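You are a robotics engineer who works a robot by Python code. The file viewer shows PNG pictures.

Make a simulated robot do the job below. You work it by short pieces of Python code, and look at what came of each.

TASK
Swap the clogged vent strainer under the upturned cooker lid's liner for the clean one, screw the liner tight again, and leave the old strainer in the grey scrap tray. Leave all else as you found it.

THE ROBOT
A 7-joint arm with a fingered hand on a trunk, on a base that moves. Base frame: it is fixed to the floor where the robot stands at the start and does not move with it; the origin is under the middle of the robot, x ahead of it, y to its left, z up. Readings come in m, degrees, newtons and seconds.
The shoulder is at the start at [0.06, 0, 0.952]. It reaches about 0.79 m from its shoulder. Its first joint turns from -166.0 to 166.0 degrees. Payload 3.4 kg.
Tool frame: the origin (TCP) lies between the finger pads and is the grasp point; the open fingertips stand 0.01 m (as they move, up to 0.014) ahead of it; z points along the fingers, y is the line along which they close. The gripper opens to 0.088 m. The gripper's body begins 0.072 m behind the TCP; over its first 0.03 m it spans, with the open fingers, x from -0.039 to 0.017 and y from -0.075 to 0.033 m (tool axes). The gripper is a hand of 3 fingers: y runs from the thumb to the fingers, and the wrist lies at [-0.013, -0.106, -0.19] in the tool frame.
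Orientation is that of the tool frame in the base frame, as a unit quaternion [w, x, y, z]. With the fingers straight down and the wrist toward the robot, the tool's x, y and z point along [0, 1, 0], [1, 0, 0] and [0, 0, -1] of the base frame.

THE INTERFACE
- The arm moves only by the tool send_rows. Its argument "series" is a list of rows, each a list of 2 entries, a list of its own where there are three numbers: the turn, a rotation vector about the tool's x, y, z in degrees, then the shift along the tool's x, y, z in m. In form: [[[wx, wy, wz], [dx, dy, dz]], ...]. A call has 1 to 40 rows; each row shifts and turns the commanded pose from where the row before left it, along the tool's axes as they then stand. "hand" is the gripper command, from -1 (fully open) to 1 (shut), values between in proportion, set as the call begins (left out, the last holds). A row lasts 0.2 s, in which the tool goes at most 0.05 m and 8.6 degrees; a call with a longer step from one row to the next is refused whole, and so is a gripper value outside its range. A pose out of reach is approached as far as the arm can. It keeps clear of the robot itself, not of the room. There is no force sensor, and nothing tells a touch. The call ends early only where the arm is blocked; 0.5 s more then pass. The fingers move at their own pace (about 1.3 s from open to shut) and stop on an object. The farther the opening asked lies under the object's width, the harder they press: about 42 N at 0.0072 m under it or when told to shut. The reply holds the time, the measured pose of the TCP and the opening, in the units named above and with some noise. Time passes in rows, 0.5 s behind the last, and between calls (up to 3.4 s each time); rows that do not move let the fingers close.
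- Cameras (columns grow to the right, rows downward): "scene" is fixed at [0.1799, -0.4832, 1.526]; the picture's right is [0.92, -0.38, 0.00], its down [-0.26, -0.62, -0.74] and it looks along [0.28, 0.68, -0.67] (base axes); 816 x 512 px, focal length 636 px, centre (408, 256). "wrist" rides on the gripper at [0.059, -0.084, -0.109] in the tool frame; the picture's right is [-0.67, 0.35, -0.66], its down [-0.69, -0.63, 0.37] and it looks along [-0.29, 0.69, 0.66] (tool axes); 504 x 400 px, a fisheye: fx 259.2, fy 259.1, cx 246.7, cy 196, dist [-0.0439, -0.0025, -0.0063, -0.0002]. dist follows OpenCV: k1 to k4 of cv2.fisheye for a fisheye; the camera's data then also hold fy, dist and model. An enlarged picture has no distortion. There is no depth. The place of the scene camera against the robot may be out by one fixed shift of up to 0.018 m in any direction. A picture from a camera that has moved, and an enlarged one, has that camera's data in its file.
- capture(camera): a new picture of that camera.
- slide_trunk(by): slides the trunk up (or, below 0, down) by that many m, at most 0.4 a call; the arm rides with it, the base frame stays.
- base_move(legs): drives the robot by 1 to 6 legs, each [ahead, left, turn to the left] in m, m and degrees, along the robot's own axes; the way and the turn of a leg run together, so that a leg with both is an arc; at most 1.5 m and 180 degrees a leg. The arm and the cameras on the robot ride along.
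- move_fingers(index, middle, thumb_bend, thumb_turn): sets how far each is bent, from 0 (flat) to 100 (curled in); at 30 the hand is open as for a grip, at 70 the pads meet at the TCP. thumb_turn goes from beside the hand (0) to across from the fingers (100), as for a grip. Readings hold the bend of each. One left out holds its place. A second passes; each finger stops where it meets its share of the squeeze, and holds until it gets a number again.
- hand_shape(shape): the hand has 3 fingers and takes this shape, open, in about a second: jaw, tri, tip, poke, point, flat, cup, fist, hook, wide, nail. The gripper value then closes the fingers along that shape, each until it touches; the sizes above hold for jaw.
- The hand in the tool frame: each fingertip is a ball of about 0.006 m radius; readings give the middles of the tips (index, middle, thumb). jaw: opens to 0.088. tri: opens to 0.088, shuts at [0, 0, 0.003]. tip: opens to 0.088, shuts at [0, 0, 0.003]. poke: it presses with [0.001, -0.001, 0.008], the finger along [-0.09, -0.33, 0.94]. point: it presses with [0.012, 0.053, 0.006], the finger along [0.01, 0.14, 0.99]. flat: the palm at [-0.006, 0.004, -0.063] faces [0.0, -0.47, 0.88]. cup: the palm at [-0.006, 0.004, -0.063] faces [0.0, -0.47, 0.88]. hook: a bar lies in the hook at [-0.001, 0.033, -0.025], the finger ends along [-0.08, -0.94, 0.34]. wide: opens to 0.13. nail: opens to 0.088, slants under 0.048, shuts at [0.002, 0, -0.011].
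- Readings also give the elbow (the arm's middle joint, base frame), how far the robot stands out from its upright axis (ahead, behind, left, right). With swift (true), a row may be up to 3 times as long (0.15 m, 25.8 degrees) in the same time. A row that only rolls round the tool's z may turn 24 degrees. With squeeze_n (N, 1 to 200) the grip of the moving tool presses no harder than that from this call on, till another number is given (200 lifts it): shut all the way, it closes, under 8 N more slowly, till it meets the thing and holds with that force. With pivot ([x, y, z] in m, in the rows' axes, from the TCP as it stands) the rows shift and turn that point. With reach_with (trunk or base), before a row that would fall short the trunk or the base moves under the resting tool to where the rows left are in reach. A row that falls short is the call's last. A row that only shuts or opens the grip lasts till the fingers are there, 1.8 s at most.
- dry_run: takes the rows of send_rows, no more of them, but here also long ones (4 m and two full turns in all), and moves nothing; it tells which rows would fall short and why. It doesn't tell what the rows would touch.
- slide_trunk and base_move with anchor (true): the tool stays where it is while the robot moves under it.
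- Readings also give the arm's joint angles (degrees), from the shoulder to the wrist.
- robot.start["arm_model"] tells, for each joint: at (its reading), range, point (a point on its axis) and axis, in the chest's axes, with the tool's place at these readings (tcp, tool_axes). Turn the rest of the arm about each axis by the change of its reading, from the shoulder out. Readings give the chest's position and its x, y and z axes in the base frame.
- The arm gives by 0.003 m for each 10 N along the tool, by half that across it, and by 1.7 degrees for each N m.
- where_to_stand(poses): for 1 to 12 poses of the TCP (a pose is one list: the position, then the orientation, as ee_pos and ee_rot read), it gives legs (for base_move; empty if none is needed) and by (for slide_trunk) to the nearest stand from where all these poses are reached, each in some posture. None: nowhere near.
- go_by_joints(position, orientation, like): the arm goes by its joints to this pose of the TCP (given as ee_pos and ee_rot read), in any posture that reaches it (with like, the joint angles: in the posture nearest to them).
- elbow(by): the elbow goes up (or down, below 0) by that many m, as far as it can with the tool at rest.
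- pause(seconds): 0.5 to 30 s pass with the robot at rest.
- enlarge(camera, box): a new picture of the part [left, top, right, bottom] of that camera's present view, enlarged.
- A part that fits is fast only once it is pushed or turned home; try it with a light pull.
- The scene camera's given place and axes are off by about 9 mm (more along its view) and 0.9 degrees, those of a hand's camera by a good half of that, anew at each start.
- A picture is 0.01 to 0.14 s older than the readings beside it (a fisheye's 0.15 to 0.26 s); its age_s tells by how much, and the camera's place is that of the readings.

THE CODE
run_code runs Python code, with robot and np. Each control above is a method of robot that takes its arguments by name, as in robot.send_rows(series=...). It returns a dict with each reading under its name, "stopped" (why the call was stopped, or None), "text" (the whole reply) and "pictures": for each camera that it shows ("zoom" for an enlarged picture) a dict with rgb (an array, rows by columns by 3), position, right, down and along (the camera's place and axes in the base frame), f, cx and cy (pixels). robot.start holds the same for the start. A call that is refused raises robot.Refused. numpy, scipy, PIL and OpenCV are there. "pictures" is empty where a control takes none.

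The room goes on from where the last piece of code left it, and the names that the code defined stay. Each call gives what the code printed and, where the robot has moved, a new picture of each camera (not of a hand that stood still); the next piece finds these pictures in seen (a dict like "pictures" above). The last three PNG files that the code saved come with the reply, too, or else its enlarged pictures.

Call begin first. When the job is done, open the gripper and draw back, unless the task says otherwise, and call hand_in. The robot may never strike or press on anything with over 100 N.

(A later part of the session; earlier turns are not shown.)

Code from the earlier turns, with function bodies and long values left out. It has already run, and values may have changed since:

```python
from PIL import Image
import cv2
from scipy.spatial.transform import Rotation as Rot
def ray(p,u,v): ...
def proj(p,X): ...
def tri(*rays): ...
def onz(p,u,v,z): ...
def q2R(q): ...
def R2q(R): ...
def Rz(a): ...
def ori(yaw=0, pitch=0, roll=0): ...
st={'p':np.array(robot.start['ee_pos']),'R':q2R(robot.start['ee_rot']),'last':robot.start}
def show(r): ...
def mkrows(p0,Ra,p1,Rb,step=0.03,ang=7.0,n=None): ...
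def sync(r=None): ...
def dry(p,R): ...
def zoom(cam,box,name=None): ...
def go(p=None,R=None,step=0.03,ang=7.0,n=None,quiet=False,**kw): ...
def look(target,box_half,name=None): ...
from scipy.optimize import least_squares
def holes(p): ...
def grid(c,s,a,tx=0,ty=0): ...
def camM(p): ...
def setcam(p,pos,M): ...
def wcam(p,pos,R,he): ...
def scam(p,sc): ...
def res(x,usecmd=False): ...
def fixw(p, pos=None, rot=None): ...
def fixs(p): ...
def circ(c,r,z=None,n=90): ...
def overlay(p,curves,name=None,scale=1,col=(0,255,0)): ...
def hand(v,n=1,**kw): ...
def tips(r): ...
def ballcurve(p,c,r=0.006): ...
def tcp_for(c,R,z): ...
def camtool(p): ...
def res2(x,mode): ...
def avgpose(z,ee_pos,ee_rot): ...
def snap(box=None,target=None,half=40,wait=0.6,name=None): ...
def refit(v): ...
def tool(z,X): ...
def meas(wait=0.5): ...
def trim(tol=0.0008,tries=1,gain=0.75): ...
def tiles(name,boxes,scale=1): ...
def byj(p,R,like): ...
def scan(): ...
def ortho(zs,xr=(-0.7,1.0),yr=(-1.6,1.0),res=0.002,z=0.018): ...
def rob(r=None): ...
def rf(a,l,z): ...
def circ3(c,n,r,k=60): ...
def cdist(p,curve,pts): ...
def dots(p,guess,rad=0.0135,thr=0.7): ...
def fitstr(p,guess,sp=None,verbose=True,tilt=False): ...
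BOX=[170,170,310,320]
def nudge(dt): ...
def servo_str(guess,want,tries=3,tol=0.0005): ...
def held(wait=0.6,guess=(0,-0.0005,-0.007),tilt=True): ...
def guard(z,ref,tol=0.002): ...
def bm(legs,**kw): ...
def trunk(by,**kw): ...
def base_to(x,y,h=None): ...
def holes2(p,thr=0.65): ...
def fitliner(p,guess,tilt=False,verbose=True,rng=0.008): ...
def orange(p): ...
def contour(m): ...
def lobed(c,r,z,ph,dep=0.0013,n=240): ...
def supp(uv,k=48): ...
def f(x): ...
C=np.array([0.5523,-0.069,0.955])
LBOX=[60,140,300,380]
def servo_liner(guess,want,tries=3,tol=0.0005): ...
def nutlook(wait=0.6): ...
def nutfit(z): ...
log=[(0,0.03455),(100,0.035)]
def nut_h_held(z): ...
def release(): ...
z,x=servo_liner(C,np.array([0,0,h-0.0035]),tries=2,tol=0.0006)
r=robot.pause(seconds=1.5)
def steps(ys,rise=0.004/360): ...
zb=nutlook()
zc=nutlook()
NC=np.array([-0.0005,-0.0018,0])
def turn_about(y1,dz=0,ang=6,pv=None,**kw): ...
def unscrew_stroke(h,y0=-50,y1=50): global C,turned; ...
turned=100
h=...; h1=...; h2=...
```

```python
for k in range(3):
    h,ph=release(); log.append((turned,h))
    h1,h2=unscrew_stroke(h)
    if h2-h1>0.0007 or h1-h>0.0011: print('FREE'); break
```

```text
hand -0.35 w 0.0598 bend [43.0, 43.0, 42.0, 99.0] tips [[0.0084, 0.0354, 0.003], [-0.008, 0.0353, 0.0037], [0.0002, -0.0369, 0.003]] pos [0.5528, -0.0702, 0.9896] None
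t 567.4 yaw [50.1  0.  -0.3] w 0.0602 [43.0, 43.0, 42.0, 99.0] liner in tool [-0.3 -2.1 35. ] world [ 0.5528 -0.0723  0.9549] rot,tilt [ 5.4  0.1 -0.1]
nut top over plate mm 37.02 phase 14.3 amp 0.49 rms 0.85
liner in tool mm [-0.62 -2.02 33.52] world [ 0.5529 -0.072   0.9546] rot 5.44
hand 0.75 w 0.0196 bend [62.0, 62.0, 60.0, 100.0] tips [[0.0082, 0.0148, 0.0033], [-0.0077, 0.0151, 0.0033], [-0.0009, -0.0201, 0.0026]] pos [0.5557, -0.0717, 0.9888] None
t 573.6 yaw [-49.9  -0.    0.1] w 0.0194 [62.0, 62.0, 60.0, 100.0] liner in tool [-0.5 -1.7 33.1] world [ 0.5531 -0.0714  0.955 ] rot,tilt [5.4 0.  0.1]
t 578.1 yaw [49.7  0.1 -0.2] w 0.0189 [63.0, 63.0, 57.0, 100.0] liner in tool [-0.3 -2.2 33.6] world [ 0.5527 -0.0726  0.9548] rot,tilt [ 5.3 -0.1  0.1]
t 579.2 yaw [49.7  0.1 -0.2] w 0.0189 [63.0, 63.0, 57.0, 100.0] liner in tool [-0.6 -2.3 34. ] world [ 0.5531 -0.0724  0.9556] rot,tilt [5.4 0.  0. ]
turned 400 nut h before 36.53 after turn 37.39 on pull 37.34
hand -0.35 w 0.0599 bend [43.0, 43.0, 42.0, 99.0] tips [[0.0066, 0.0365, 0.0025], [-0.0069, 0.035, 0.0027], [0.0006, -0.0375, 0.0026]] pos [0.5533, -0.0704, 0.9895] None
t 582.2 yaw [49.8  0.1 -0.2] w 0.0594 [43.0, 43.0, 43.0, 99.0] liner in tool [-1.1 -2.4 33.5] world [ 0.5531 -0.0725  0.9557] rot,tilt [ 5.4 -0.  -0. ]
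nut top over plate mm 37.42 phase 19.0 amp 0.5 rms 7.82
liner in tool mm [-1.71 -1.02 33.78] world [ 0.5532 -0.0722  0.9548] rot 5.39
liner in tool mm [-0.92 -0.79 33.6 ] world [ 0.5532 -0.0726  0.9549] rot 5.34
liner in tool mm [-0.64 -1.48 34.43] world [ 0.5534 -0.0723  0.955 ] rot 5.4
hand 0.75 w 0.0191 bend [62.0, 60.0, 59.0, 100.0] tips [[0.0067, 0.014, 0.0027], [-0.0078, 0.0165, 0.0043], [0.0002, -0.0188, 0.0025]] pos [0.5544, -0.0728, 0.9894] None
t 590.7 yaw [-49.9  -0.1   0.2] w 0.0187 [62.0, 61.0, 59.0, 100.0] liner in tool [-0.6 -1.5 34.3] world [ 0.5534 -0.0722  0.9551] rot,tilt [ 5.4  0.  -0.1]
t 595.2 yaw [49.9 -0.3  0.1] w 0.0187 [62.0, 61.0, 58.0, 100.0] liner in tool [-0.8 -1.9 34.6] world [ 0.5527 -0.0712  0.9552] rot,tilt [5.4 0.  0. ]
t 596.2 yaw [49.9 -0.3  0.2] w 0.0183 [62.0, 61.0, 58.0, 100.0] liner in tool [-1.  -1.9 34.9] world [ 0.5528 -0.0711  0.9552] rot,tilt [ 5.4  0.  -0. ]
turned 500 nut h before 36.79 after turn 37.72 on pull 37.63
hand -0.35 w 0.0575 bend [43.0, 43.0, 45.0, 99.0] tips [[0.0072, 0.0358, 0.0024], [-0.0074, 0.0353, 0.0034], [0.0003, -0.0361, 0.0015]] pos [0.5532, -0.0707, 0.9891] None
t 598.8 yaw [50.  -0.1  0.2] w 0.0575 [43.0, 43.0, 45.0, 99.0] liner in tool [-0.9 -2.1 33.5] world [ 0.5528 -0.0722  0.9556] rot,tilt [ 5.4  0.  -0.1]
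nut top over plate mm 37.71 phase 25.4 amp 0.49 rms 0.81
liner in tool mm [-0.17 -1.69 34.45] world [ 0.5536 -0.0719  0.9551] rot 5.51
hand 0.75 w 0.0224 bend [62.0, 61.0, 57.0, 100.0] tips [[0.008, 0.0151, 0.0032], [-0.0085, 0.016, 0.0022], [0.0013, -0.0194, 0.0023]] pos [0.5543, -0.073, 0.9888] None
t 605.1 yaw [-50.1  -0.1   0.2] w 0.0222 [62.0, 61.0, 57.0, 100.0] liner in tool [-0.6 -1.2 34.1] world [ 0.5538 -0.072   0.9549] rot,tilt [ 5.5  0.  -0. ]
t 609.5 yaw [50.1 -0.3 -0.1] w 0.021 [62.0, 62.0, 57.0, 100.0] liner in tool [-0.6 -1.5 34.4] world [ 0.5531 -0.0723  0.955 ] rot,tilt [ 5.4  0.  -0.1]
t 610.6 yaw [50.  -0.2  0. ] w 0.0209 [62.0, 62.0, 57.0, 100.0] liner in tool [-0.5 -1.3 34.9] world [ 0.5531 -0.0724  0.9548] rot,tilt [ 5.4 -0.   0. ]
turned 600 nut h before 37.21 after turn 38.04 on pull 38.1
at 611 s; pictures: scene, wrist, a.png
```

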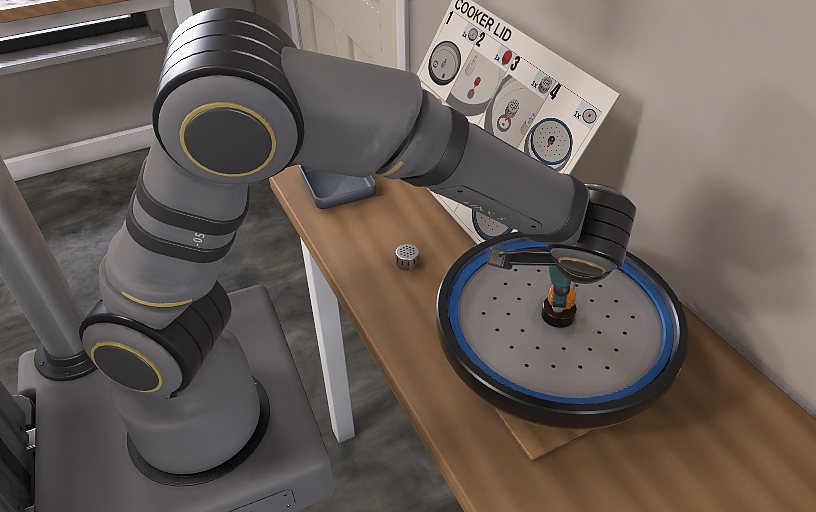

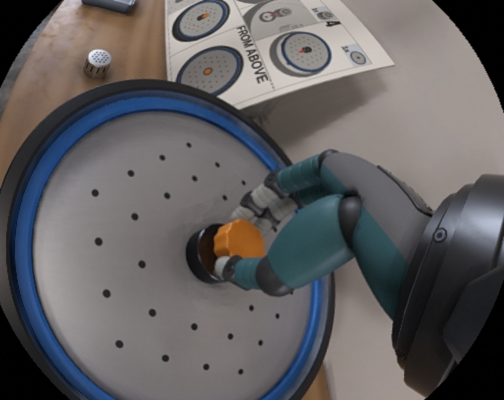

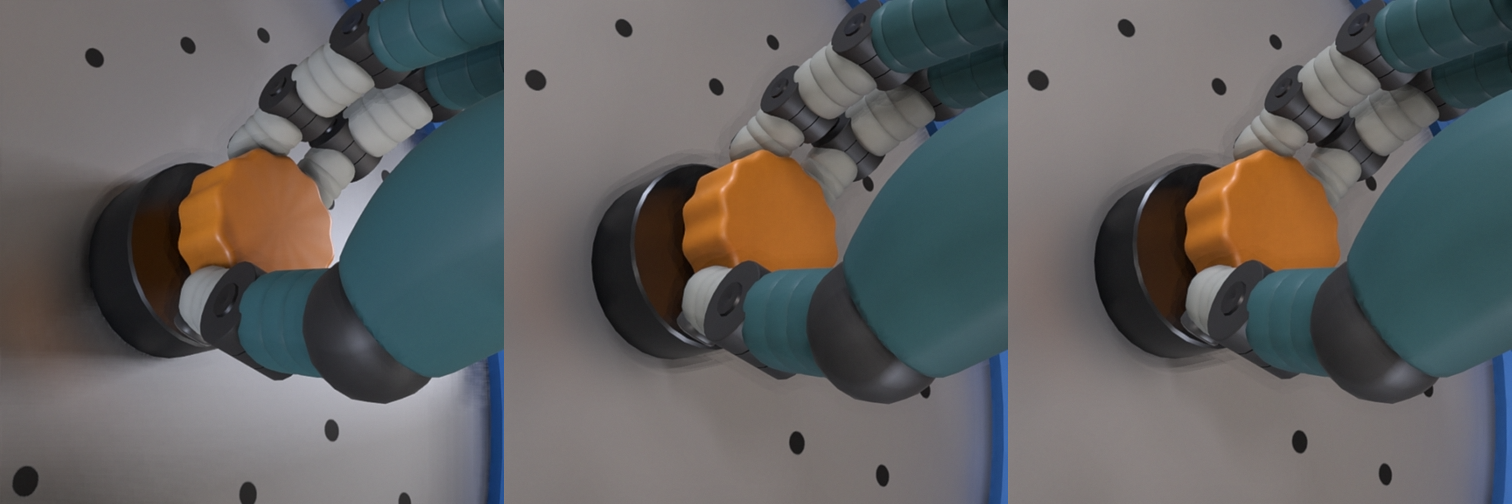

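```python
import io,contextlib
def quietly(fn,*a,**k):
    b=io.StringIO()
    try:
        with contextlib.redirect_stdout(b): out=fn(*a,**k)
    except Exception:
        print(b.getvalue()); raise
    print(b.getvalue().strip().split('\n')[-1]); return out
for k in range(4):
    h,ph=quietly(release); log.append((turned,h))
    h1,h2=quietly(unscrew_stroke,h); print('   lid at',C)
    if h2-h1>0.0006 or h1-h>0.0009 or h1-h<0.0001: print('CHANGE'); break
```

```text
nut top over plate mm 38.02 phase 5.3 amp 0.45 rms 1.47
turned 700 nut h before 37.47 after turn 38.37 on pull 38.45
   lid at [ 0.5526 -0.0717  0.955 ]
nut top over plate mm 38.41 phase 19.1 amp 0.5 rms 0.86
turned 800 nut h before 37.85 after turn 38.75 on pull 38.79
   lid at [ 0.5538 -0.0723  0.955 ]
nut top over plate mm 38.68 phase 3.9 amp 0.46 rms 1.27
turned 900 nut h before 38.1 after turn 39.08 on pull 39.15
   lid at [ 0.5533 -0.0724  0.955 ]
nut top over plate mm 39.1 phase 8.3 amp 0.51 rms 1.03
turned 1000 nut h before 38.48 after turn 39.41 on pull 39.29
   lid at [ 0.5534 -0.0721  0.955 ]
at 675 s; pictures: scene, wrist, a.png
```

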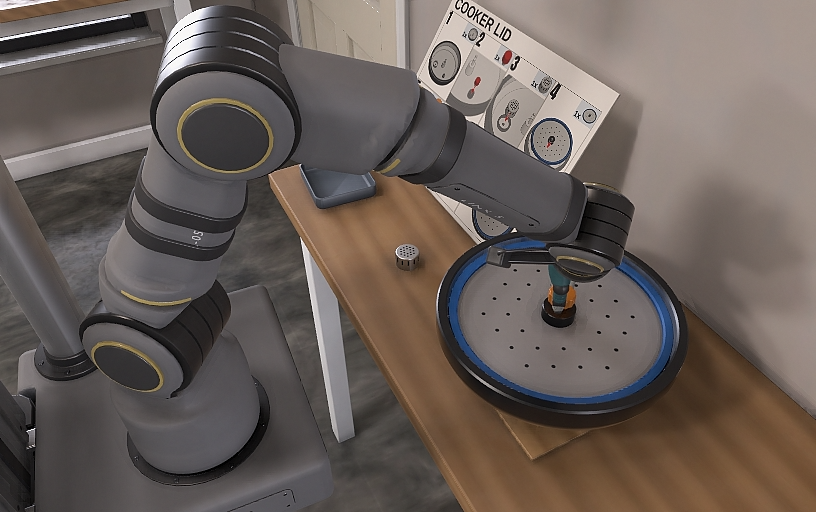

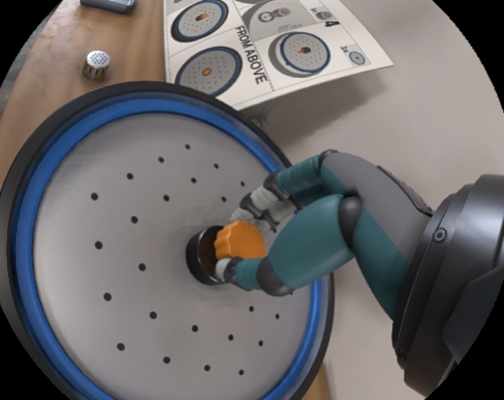

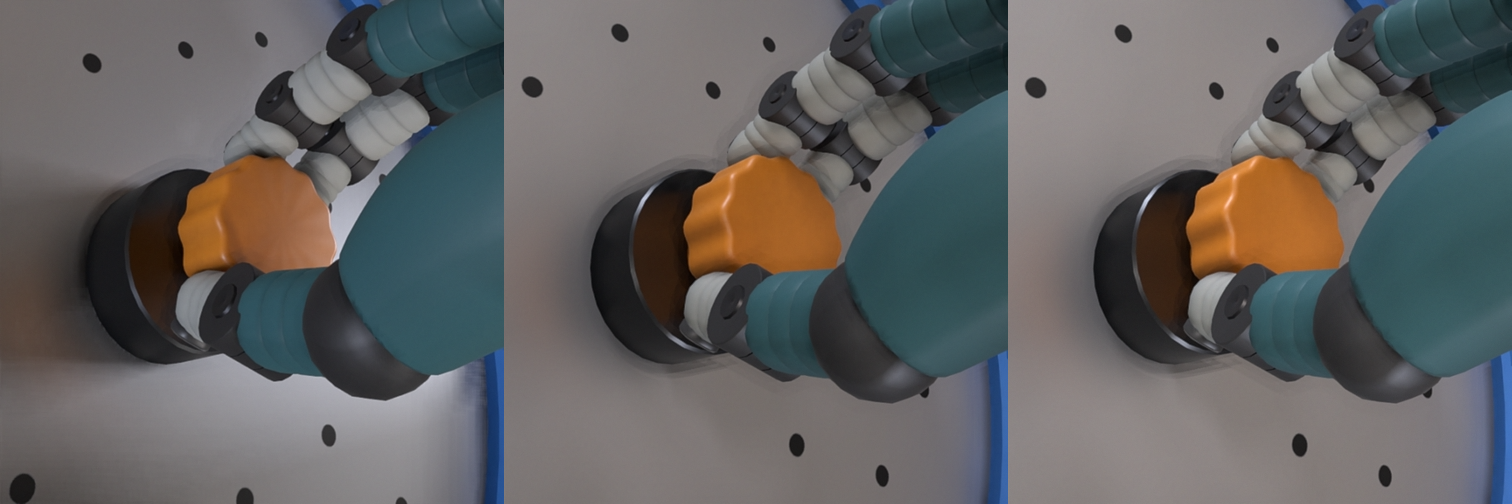

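```python
for k in range(5):
    h,ph=quietly(release); log.append((turned,h))
    h1,h2=quietly(unscrew_stroke,h); print('   lid at',C)
    if h2-h1>0.0006 or h1-h>0.0009 or h1-h<0.0001: print('CHANGE'); break
```

```text
nut top over plate mm 39.47 phase 17.8 amp 0.5 rms 3.22
turned 1100 nut h before 38.81 after turn 41.89 on pull 44.36
   lid at [ 0.5535 -0.0726  0.955 ]
CHANGE
at 691 s; pictures: scene, wrist, a.png
```

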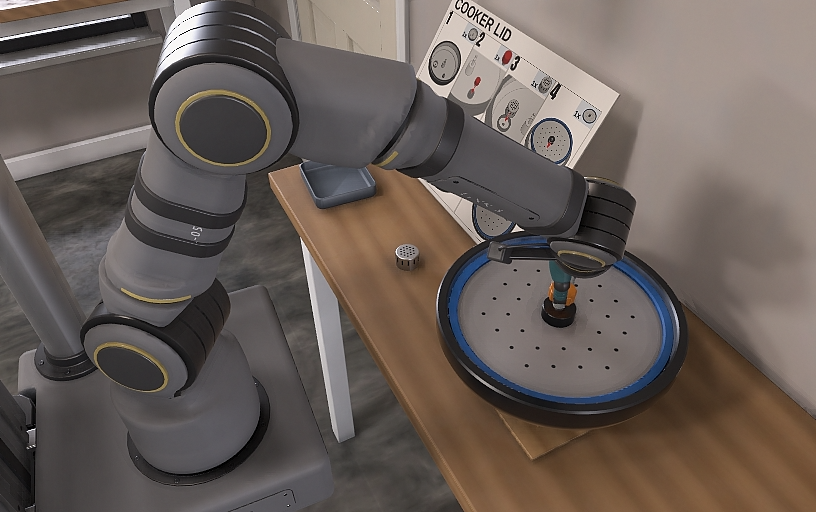

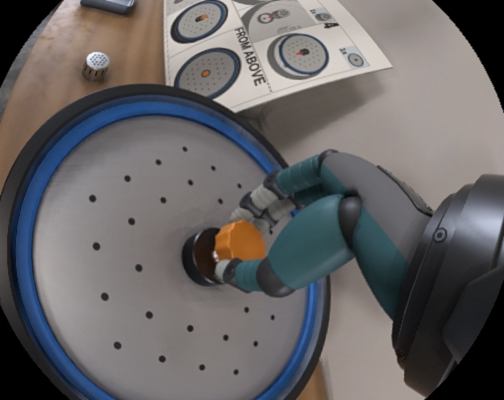

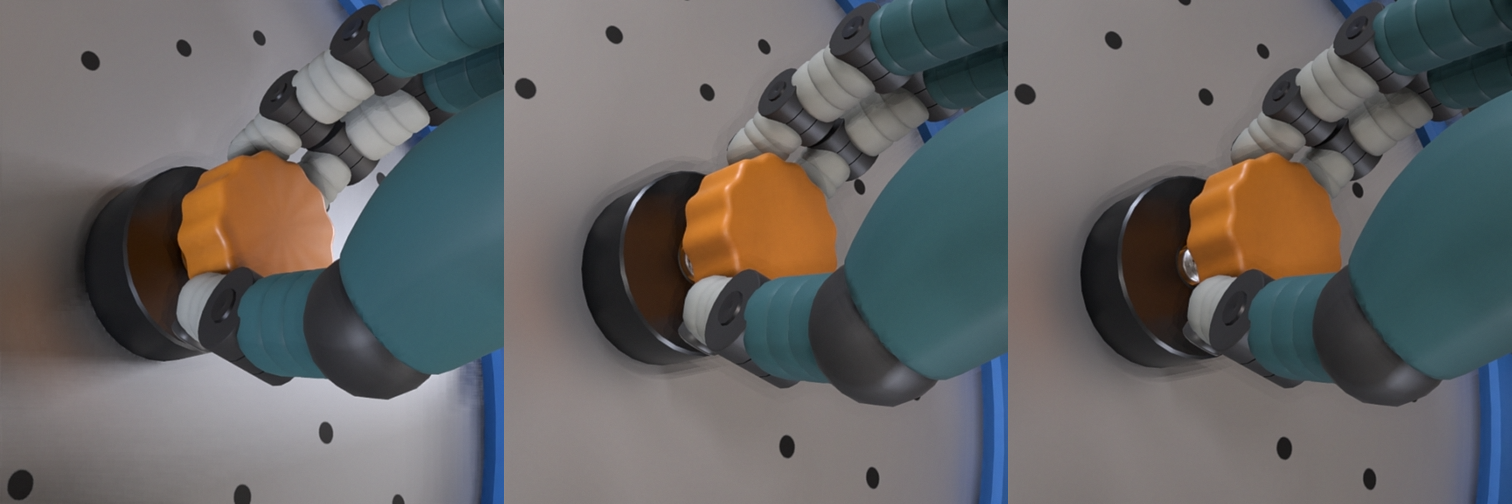

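```python
go(st['p']-[0,0,0.003],quiet=True); za=nutlook(); print(nut_h_held(za))
hand(0.75,n=3,squeeze_n=8); zb=nutlook(2); print(nut_h_held(zb))
hand(0.45,n=3,squeeze_n=8); zc=nutlook(2); print(nut_h_held(zc))
Image.fromarray(np.hstack([za['rgb'],zb['rgb'],zc['rgb']])).save('a.png')
```

```text
t 691.9 yaw [49.9 -0.  -0.1] w 0.0197 [63.0, 61.0, 56.0, 100.0] liner in tool [-1.2 -2.5 37.7] world [ 0.553  -0.072   0.9545] rot,tilt [5.7 0.1 0. ]
0.041369930621779565
hand 0.75 w 0.0234 bend [62.0, 61.0, 56.0, 100.0] tips [[0.0074, 0.0146, 0.0038], [-0.0062, 0.0161, 0.0034], [0.0, -0.0213, 0.0023]] pos [0.5537, -0.0698, 0.992] None
t 695.1 yaw [49.9 -0.  -0.1] w 0.0226 [62.0, 61.0, 57.0, 100.0] liner in tool [-1.1 -2.6 37.6] world [ 0.553  -0.0719  0.9546] rot,tilt [5.7 0.1 0. ]
0.04120847882286415
hand 0.45 w 0.0243 bend [61.0, 59.0, 56.0, 100.0] tips [[0.007, 0.0159, 0.0029], [-0.0071, 0.0168, 0.0044], [0.0005, -0.0227, 0.0034]] pos [0.5536, -0.0696, 0.992] None
t 697.8 yaw [49.9 -0.  -0.1] w 0.0254 [61.0, 59.0, 55.0, 100.0] liner in tool [-1.2 -2.6 37.6] world [ 0.553  -0.0719  0.9546] rot,tilt [ 5.7  0.1 -0. ]
0.04087353732182672
at 698 s; pictures: scene, wrist, a.png
```

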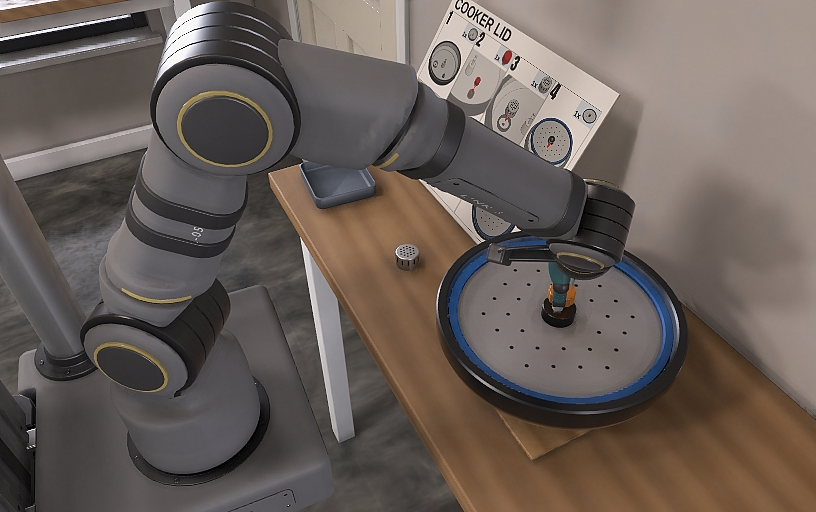

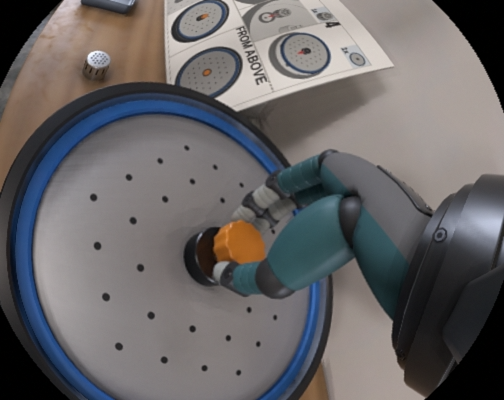

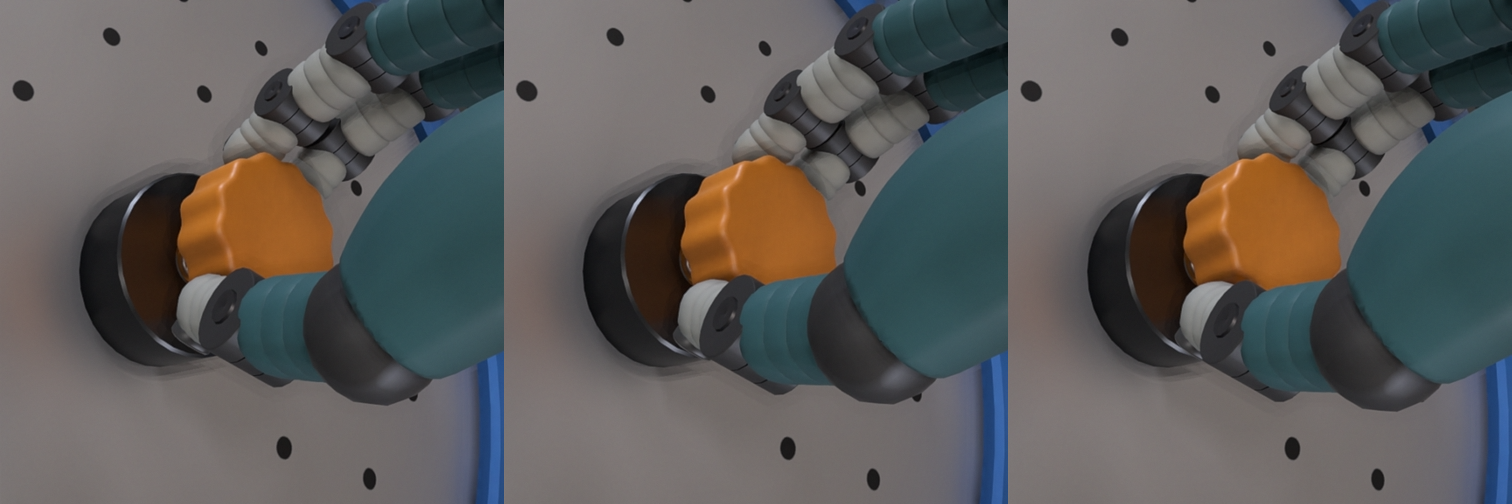

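```python
def nut_in_tool(z,guess=(-0.001,-0.0025,-0.0035)):
    cn=contour(orange(z)); sp=supp(cn); k=list(range(20,48))+[0,1]
    def f(x):
        c=z['tp']+z['tR'].apply(x[:3]); n=z['tR'].apply([0,0,1])
        return np.r_[(supp(proj(z,np.r_[circ3(c,n,0.0156),circ3(c+n*0.0114,n,0.0156)]))-sp)[k],(x[2]-guess[2])/0.002]
    s=least_squares(f,guess,x_scale=0.001,loss='soft_l1'); print('nut top in tool mm',(s.x*1000).round(2),'rms',np.sqrt(np.mean(s.fun**2)).round(2),'w',z['r']['gripper_width']); return s.x
nut_in_tool(zc)
go(st['p']+[0,0,0.008],step=0.003,quiet=True); za=nutlook(); nut_in_tool(za)
go(st['p']+[0,0,0.014],step=0.005,quiet=True); zb=nutlook(); nut_in_tool(zb)
zc=nutlook(5); nref=nut_in_tool(zc)
Image.fromarray(np.hstack([za['rgb'],zb['rgb'],zc['rgb']])).save('a.png'); SST=fixs(zoom('scene',[520,270,600,335],'b.png'))
```

```text
nut top in tool mm [-0.92 -1.64 -2.95] rms 1.47 w 0.0254
t 700.5 yaw [50.  -0.  -0.2] w 0.0253 [62.0, 60.0, 57.0, 100.0] liner in tool [-1.6 -3.9 44.5] world [ 0.5527 -0.0716  0.9548] rot,tilt [ 5.7  0.  -0. ]
nut top in tool mm [-1.76 -1.39 -1.75] rms 0.75 w 0.0253
t 702.2 yaw [50.  -0.1 -0.1] w 0.0258 [61.0, 60.0, 55.0, 100.0] liner in tool [-0.9 -2.1 58.7] world [ 0.5526 -0.0714  0.9541] rot,tilt [ 5.7  0.1 -0. ]
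nut top in tool mm [-0.69 -2.8  -3.93] rms 0.92 w 0.0258
t 707.2 yaw [50.  -0.1 -0.1] w 0.0238 [61.0, 60.0, 56.0, 100.0] liner in tool [-0.9 -2.1 58.7] world [ 0.5526 -0.0714  0.9541] rot,tilt [ 5.7  0.1 -0.1]
nut top in tool mm [-0.51 -3.34 -4.05] rms 1.15 w 0.0238
at 707 s; pictures: scene, wrist, a.png, b.png
```

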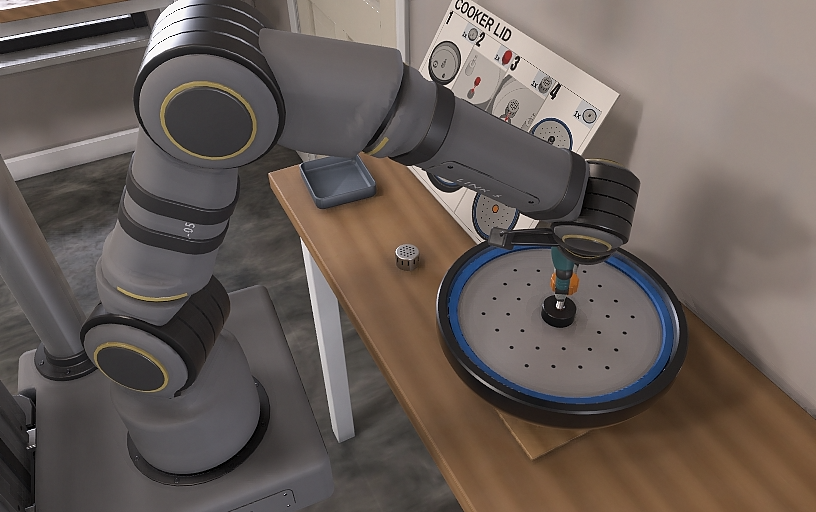

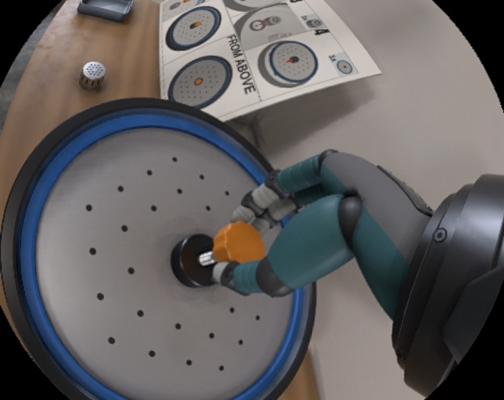

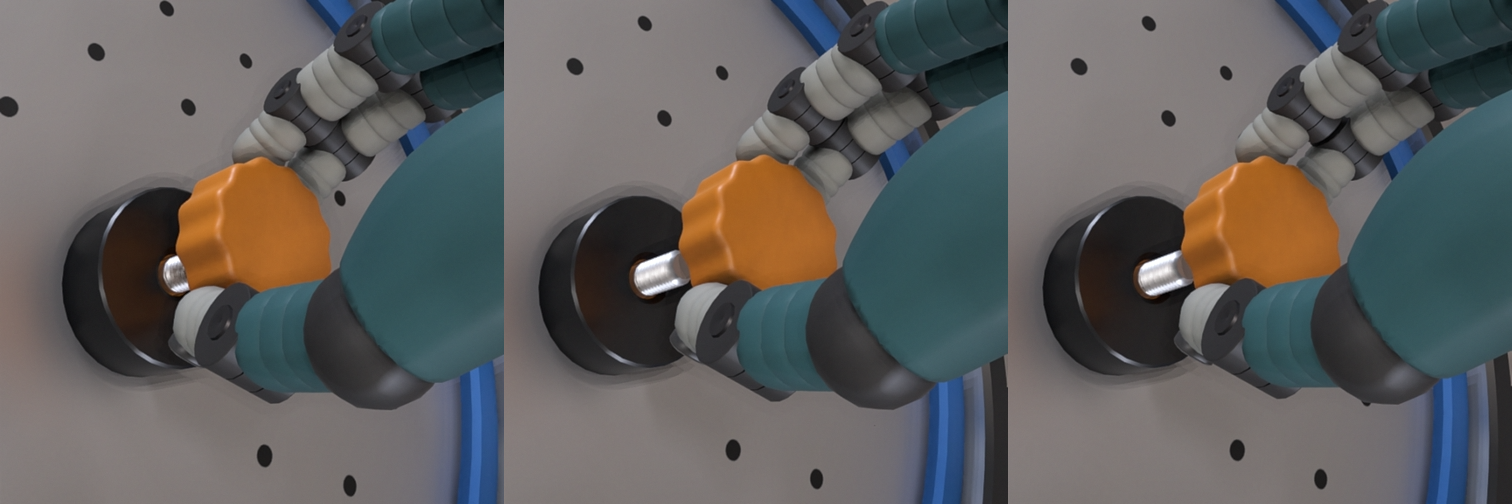

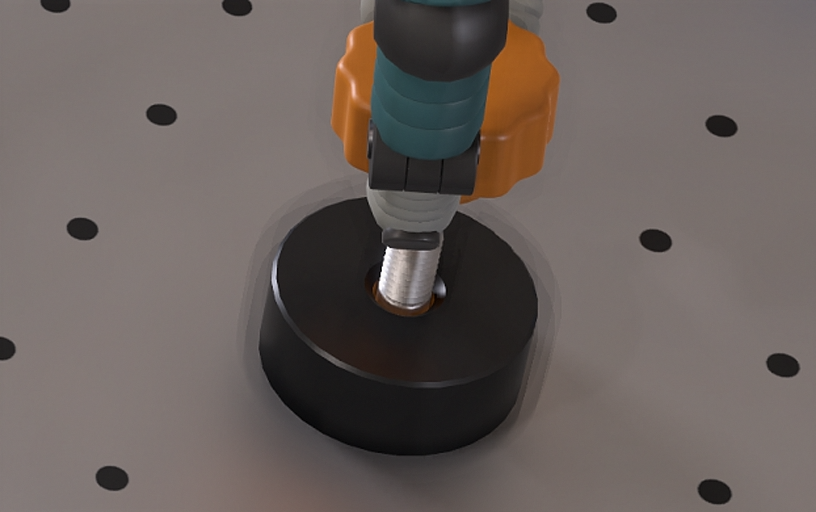

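```python
def nutguard():
    z=snap(BOX); t=nut_in_tool(z)
    if np.linalg.norm(t-nref)>0.004 or z['r']['gripper_width']<0.02: raise RuntimeError('nut moved')
    return z,t
go(st['p']+[0,0,0.025],step=0.012,quiet=True); nutguard()
go([0.50,0.10,1.04],ori(38),step=0.015,quiet=True); nutguard(); print(st['last']['joint angles'])
go([0.46,0.28,1.04],ori(35),step=0.015,quiet=True); nutguard(); print(st['last']['joint angles'],st['last']['elbow'])
trunk(-0.145); z,t=nutguard()
```

```text
nut top in tool mm [-0.61 -3.13 -3.82] rms 1.16 w 0.0238
nut top in tool mm [-0.57 -3.12 -3.82] rms 0.93 w 0.0232
[16.3, -1.4, 28.4, 122.9, 33.6, 28.0, -50.2]
nut top in tool mm [-0.64 -2.94 -3.58] rms 0.77 w 0.0232
[-11.7, 11.1, 34.3, 110.0, -27.8, 26.3, 31.1] [0.194, -0.012, 1.3486]
trunk [0.0643, -0.048, 0.9542] tcp [0.4625, 0.2789, 0.894] None
nut top in tool mm [ 0.02 -4.06 -4.94] rms 0.99 w 0.0232
at 719 s; pictures: scene, wrist, 1298_zoom.png, 1302_zoom.png, 1306_zoom.png
```

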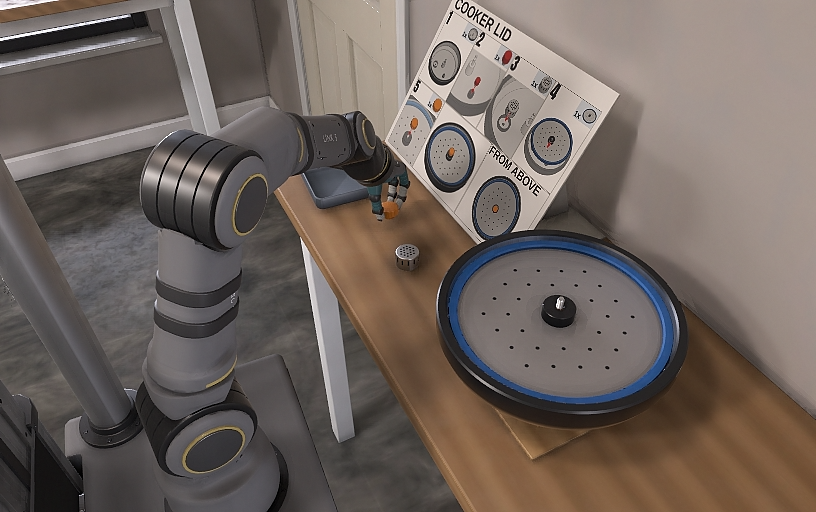

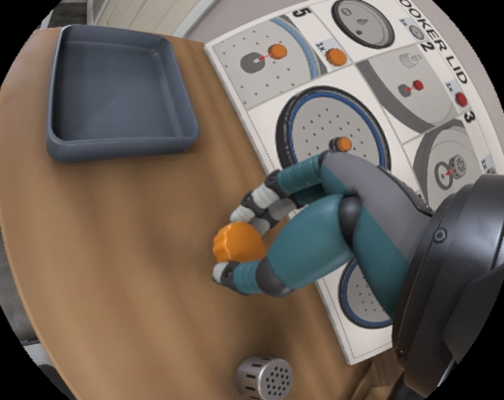

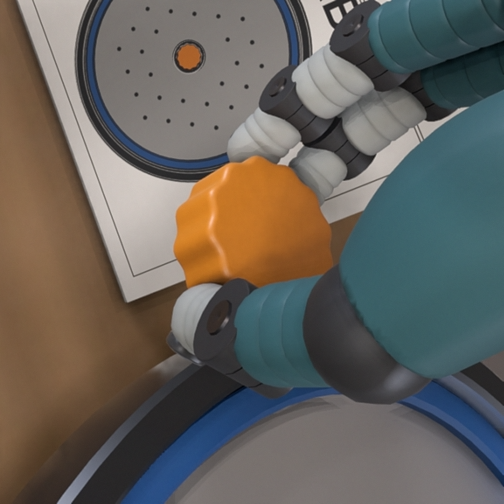

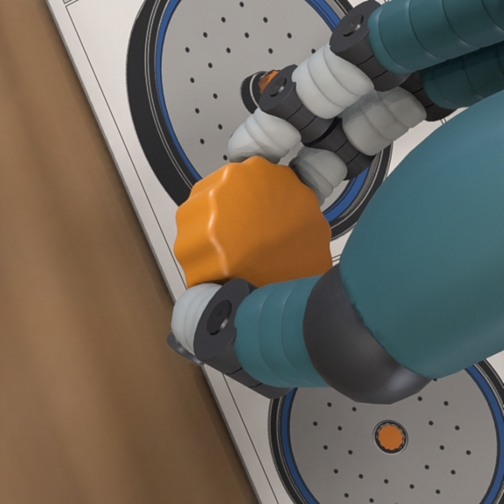

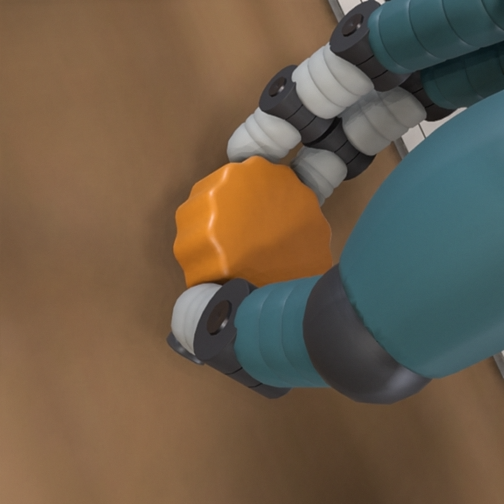

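```python
p=st['p'].copy();p[2]=0.879; go(p,ori(35),step=0.005,quiet=True); trim()
ims=[]
for zt in (0.8768,0.8752):
    p[2]=zt; go(p,quiet=True); z,t=nutguard(); print(z['tp']); ims.append(zoom('scene',[370,200,415,240])['rgb'][:,100:716])
Image.fromarray(np.hstack(ims)).save('a.png')
```

```text
at [0.4625 0.2788 0.8778] err mm [-0.  -0.1 -1.2] rot [ 0.06 -0.13  0.01] J [-12.0, 12.4, 34.1, 111.7, -31.9, 24.1, 34.9] w 0.0232
nut top in tool mm [-0.47 -3.24 -4.01] rms 1.0 w 0.0232
[0.4608 0.2805 0.8759]
nut top in tool mm [-0.9  -2.51 -3.72] rms 0.64 w 0.0239
[0.4614 0.2793 0.8748]
at 724 s; pictures: scene, wrist, a.png
```

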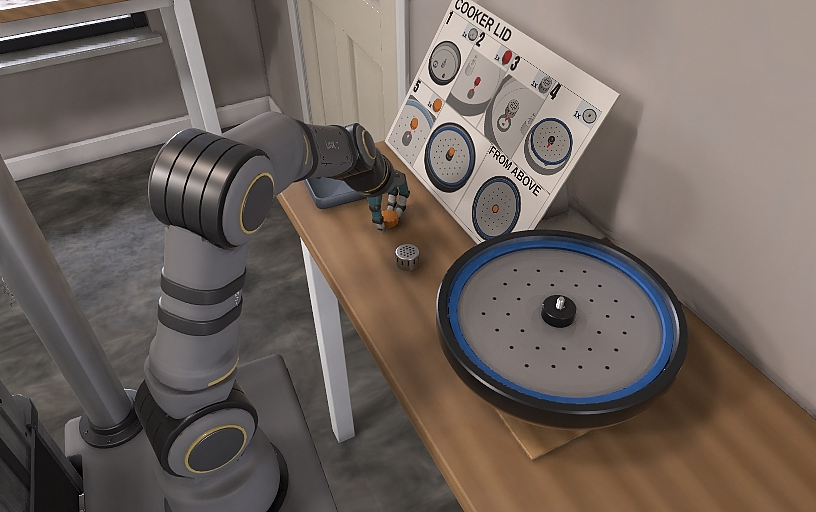

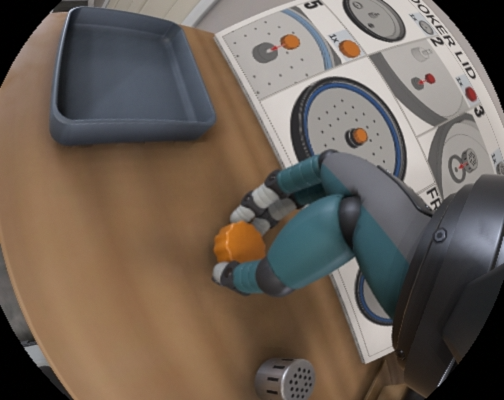

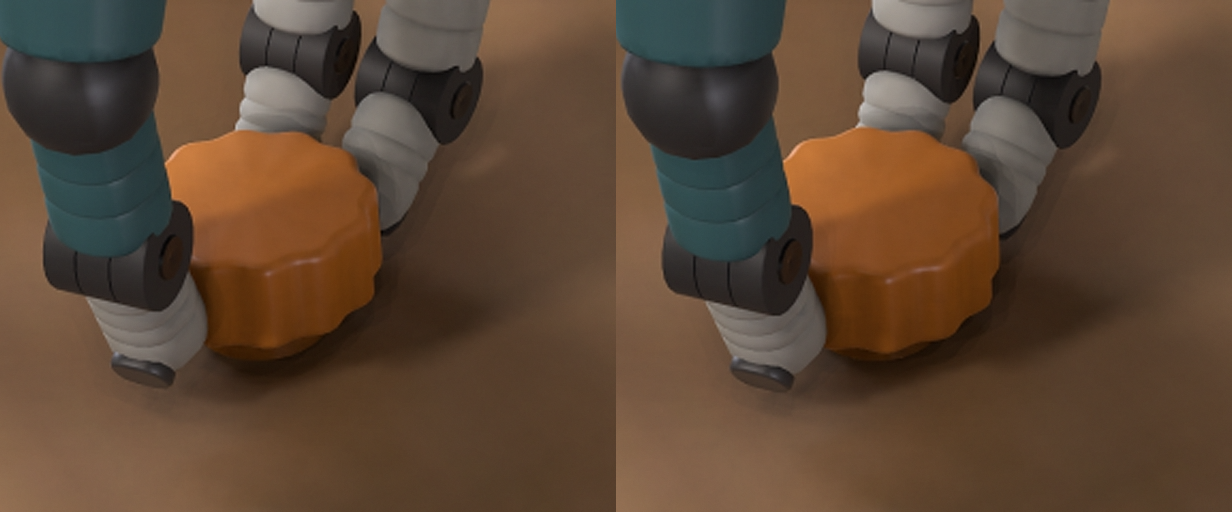

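```python
hand(-0.35,n=2); z=snap(BOX); t=nut_in_tool(z); NUT=z['tp']+z['tR'].apply(t); print(NUT); ZN=z
go(st['p']+[0,0,0.03],step=0.01,quiet=True)
im1=zoom('scene',[360,195,430,280])['rgb']
trunk(0.145)
go([0.50,0.05,1.06],ori(15),quiet=True)
R=ori(0); go(np.r_[C[:2],0.985]-R.apply([0.02,0.04,0.05]),R,quiet=True)
z=snap(target=C,half=110); x=fitliner(z,C,tilt=True); C=x[:3].copy(); LROT0=x[3]
zs1=snap(target=np.r_[C[:2],0.975],half=36); zs1['liner']=x
SST=fixs(zoom('scene',[520,275,600,335],'b.png'))
Image.fromarray(np.hstack([zs1['rgb'],im1[:504,150:654]])).save('a.png'); print(st['last']['joint angles'])
```

```text
hand -0.35 w 0.0623 bend [43.0, 43.0, 41.0, 99.0] tips [[0.0084, 0.0347, 0.0037], [-0.007, 0.0361, 0.0036], [-0.0006, -0.0372, 0.0021]] pos [0.4611, 0.2796, 0.8747] None
nut top in tool mm [-0.64 -2.8  -4.38] rms 0.61 w 0.0623
[0.4595 0.2771 0.8789]
trunk [0.0632, -0.0489, 1.0992] tcp [0.4613, 0.28, 1.0489] None
liner n 28 c [ 0.5531 -0.0721  0.9555] rot,tilt [ 5.66  0.01 -0.05] rms 0.09
[11.9, -6.6, -1.1, 128.4, 17.5, 22.6, -25.8]
at 734 s; pictures: scene, wrist, b.png, a.png
```

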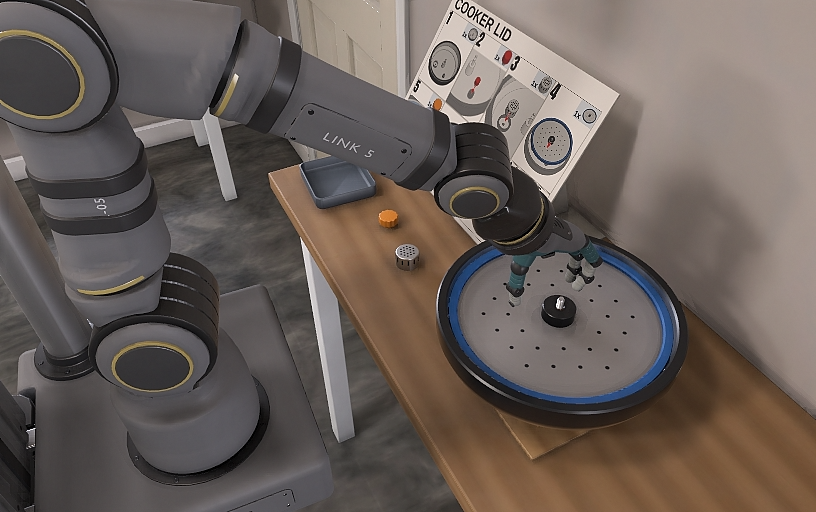

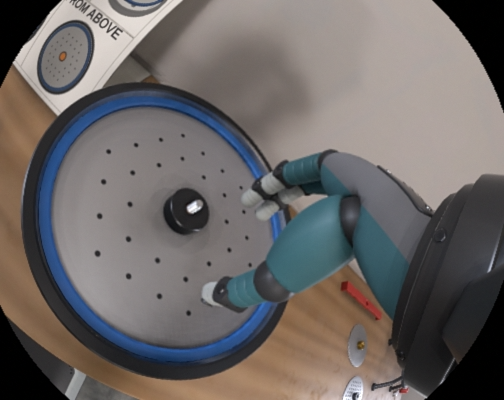

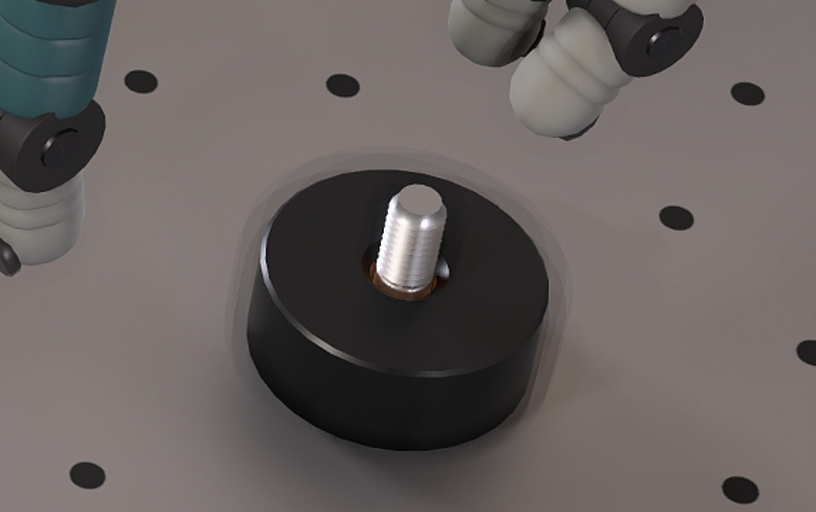

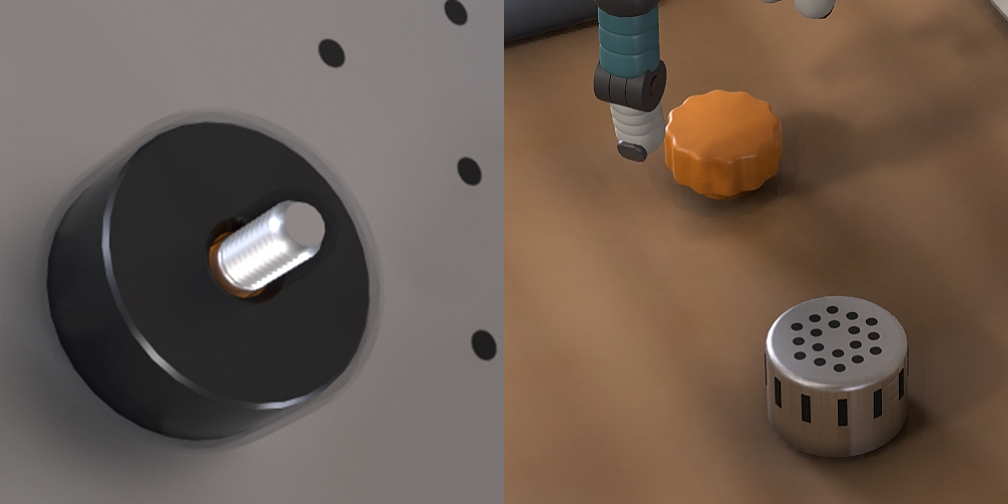

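```python
X,e=tri(ray(zs1,304.5,225),ray(SST,420.5,199.5)); print('stud tip',X,e,X-C)
for zz in (0.985,0.986,0.987,0.988): print(zz,onz(zs1,304.5,225,zz)-C)
hand(-0.5)
R=ori(0)
go(np.r_[C[:2],1.0],R,quiet=True); trim()
go(np.r_[C[:2],0.969],R,step=0.008,quiet=True)
z,x=servo_liner(C,np.array([-0.0003,-0.001,0.0118]),tries=3)
hand(0.42,n=3,squeeze_n=18)
def linerlook(wait=0.6,guess=None):
    z=snap(LBOX,wait=wait); g=z['tp']+z['tR'].apply([0,-0.001,0.012]) if guess is None else guess
    x=fitliner(z,g,verbose=False,tilt=True,rng=0.006); z['liner']=x; z['t']=tool(z,x[:3])
    print('t',z['r']['time_s'],'w',z['r']['gripper_width'],'liner in tool',(z['t']*1000).round(1),'world',x[:3],'rot,tilt',np.degrees(x[3:]).round(1)); return z
za=linerlook(2)
go(st['p']+[0,0,0.003],quiet=True); zb=linerlook()
zoom('scene',[420,215,700,440],'b.png'); snap(BOX,name='a.png');
```

```text
stud tip [ 0.5531 -0.0722  0.9849] [0.0002, 0.0002] [-0.     -0.0001  0.0295]
0.985 [-0.0003 -0.0001  0.0295]
0.986 [-0.0011  0.0001  0.0305]
0.987 [-0.0019  0.0004  0.0315]
0.988 [-0.0027  0.0006  0.0325]
hand -0.5 w 0.0673 bend [40.0, 41.0, 39.0, 99.0] tips [[0.008, 0.038, 0.0042], [-0.0075, 0.0375, 0.0029], [-0.0003, -0.0407, 0.0031]] pos [0.5102, -0.096, 1.0387] None
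at [ 0.554  -0.0726  1.001 ] err mm [ 0.9 -0.5  1. ] rot [ 0.13  0.39 -0.14] J [9.6, 5.6, 1.9, 122.6, 12.9, 15.2, -17.8] w 0.0678
liner in tool mm [ 1.05 -2.16 15.15] world [ 0.5534 -0.0721  0.9551] rot 5.59
liner in tool mm [-0.77 -1.99 11.77] world [ 0.553  -0.0726  0.9551] rot 5.6
liner in tool mm [-0.35 -1.26 11.66] world [ 0.553  -0.0715  0.9542] rot 5.64
hand 0.42 w 0.0306 bend [58.0, 58.0, 55.0, 100.0] tips [[0.0071, 0.0189, 0.0029], [-0.0079, 0.0202, 0.0028], [-0.0003, -0.0248, 0.002]] pos [0.5547, -0.0715, 0.9655] None
t 746.0 w 0.0288 liner in tool [-0.1 -2.4 11.5] world [ 0.5524 -0.0714  0.9541] rot,tilt [7.  0.1 0.1]
t 747.2 w 0.0287 liner in tool [ 0.2 -2.5 11.8] world [ 0.5527 -0.071   0.9565] rot,tilt [ 6.3 -0.   0.1]
at 748 s; pictures: scene, wrist, b.png, a.png
```

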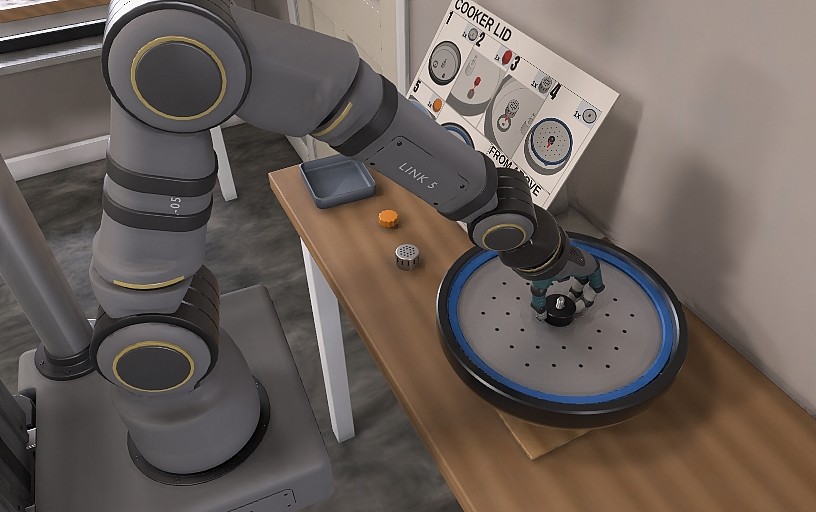

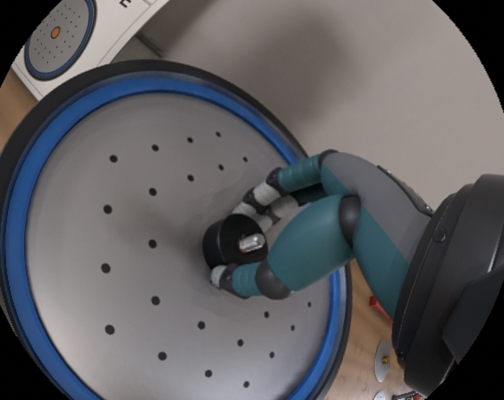

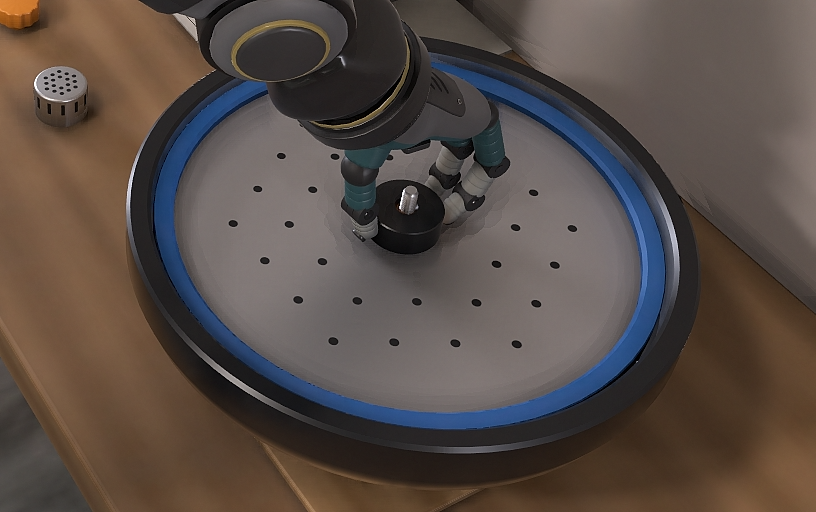

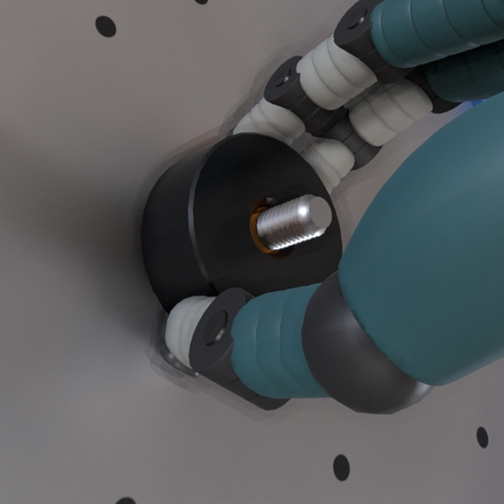

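```python
ims=[]
for dz in (0.008,0.012,0.015,0.02):
    go(st['p']+[0,0,dz],step=0.004,quiet=True); z=linerlook()
    ims.append(cv2.resize(zoom('scene',[420,190,710,440])['rgb'],(612,384)))
    if abs(z['t'][2]-0.012)>0.002: break
Image.fromarray(np.vstack([np.hstack(ims[:2]),np.hstack(ims[-2:])])).save('a.png')
```

```text
t 749.2 w 0.0287 liner in tool [ 0.3 -2.6 11.8] world [ 0.5527 -0.0714  0.9646] rot,tilt [6.4 0.1 0.1]
t 750.7 w 0.0286 liner in tool [ 0.7 -2.6 11.9] world [ 0.5515 -0.0701  0.9755] rot,tilt [6.  0.1 0. ]
t 752.4 w 0.0286 liner in tool [ 0.5 -2.7 11.8] world [ 0.5511 -0.0716  0.99  ] rot,tilt [7.2 0.5 0.1]
t 754.5 w 0.0286 liner in tool [ 0.6 -2.7 11.9] world [ 0.5506 -0.0716  1.0139] rot,tilt [7.1 0.4 0.1]
at 754 s; pictures: scene, wrist, a.png
```

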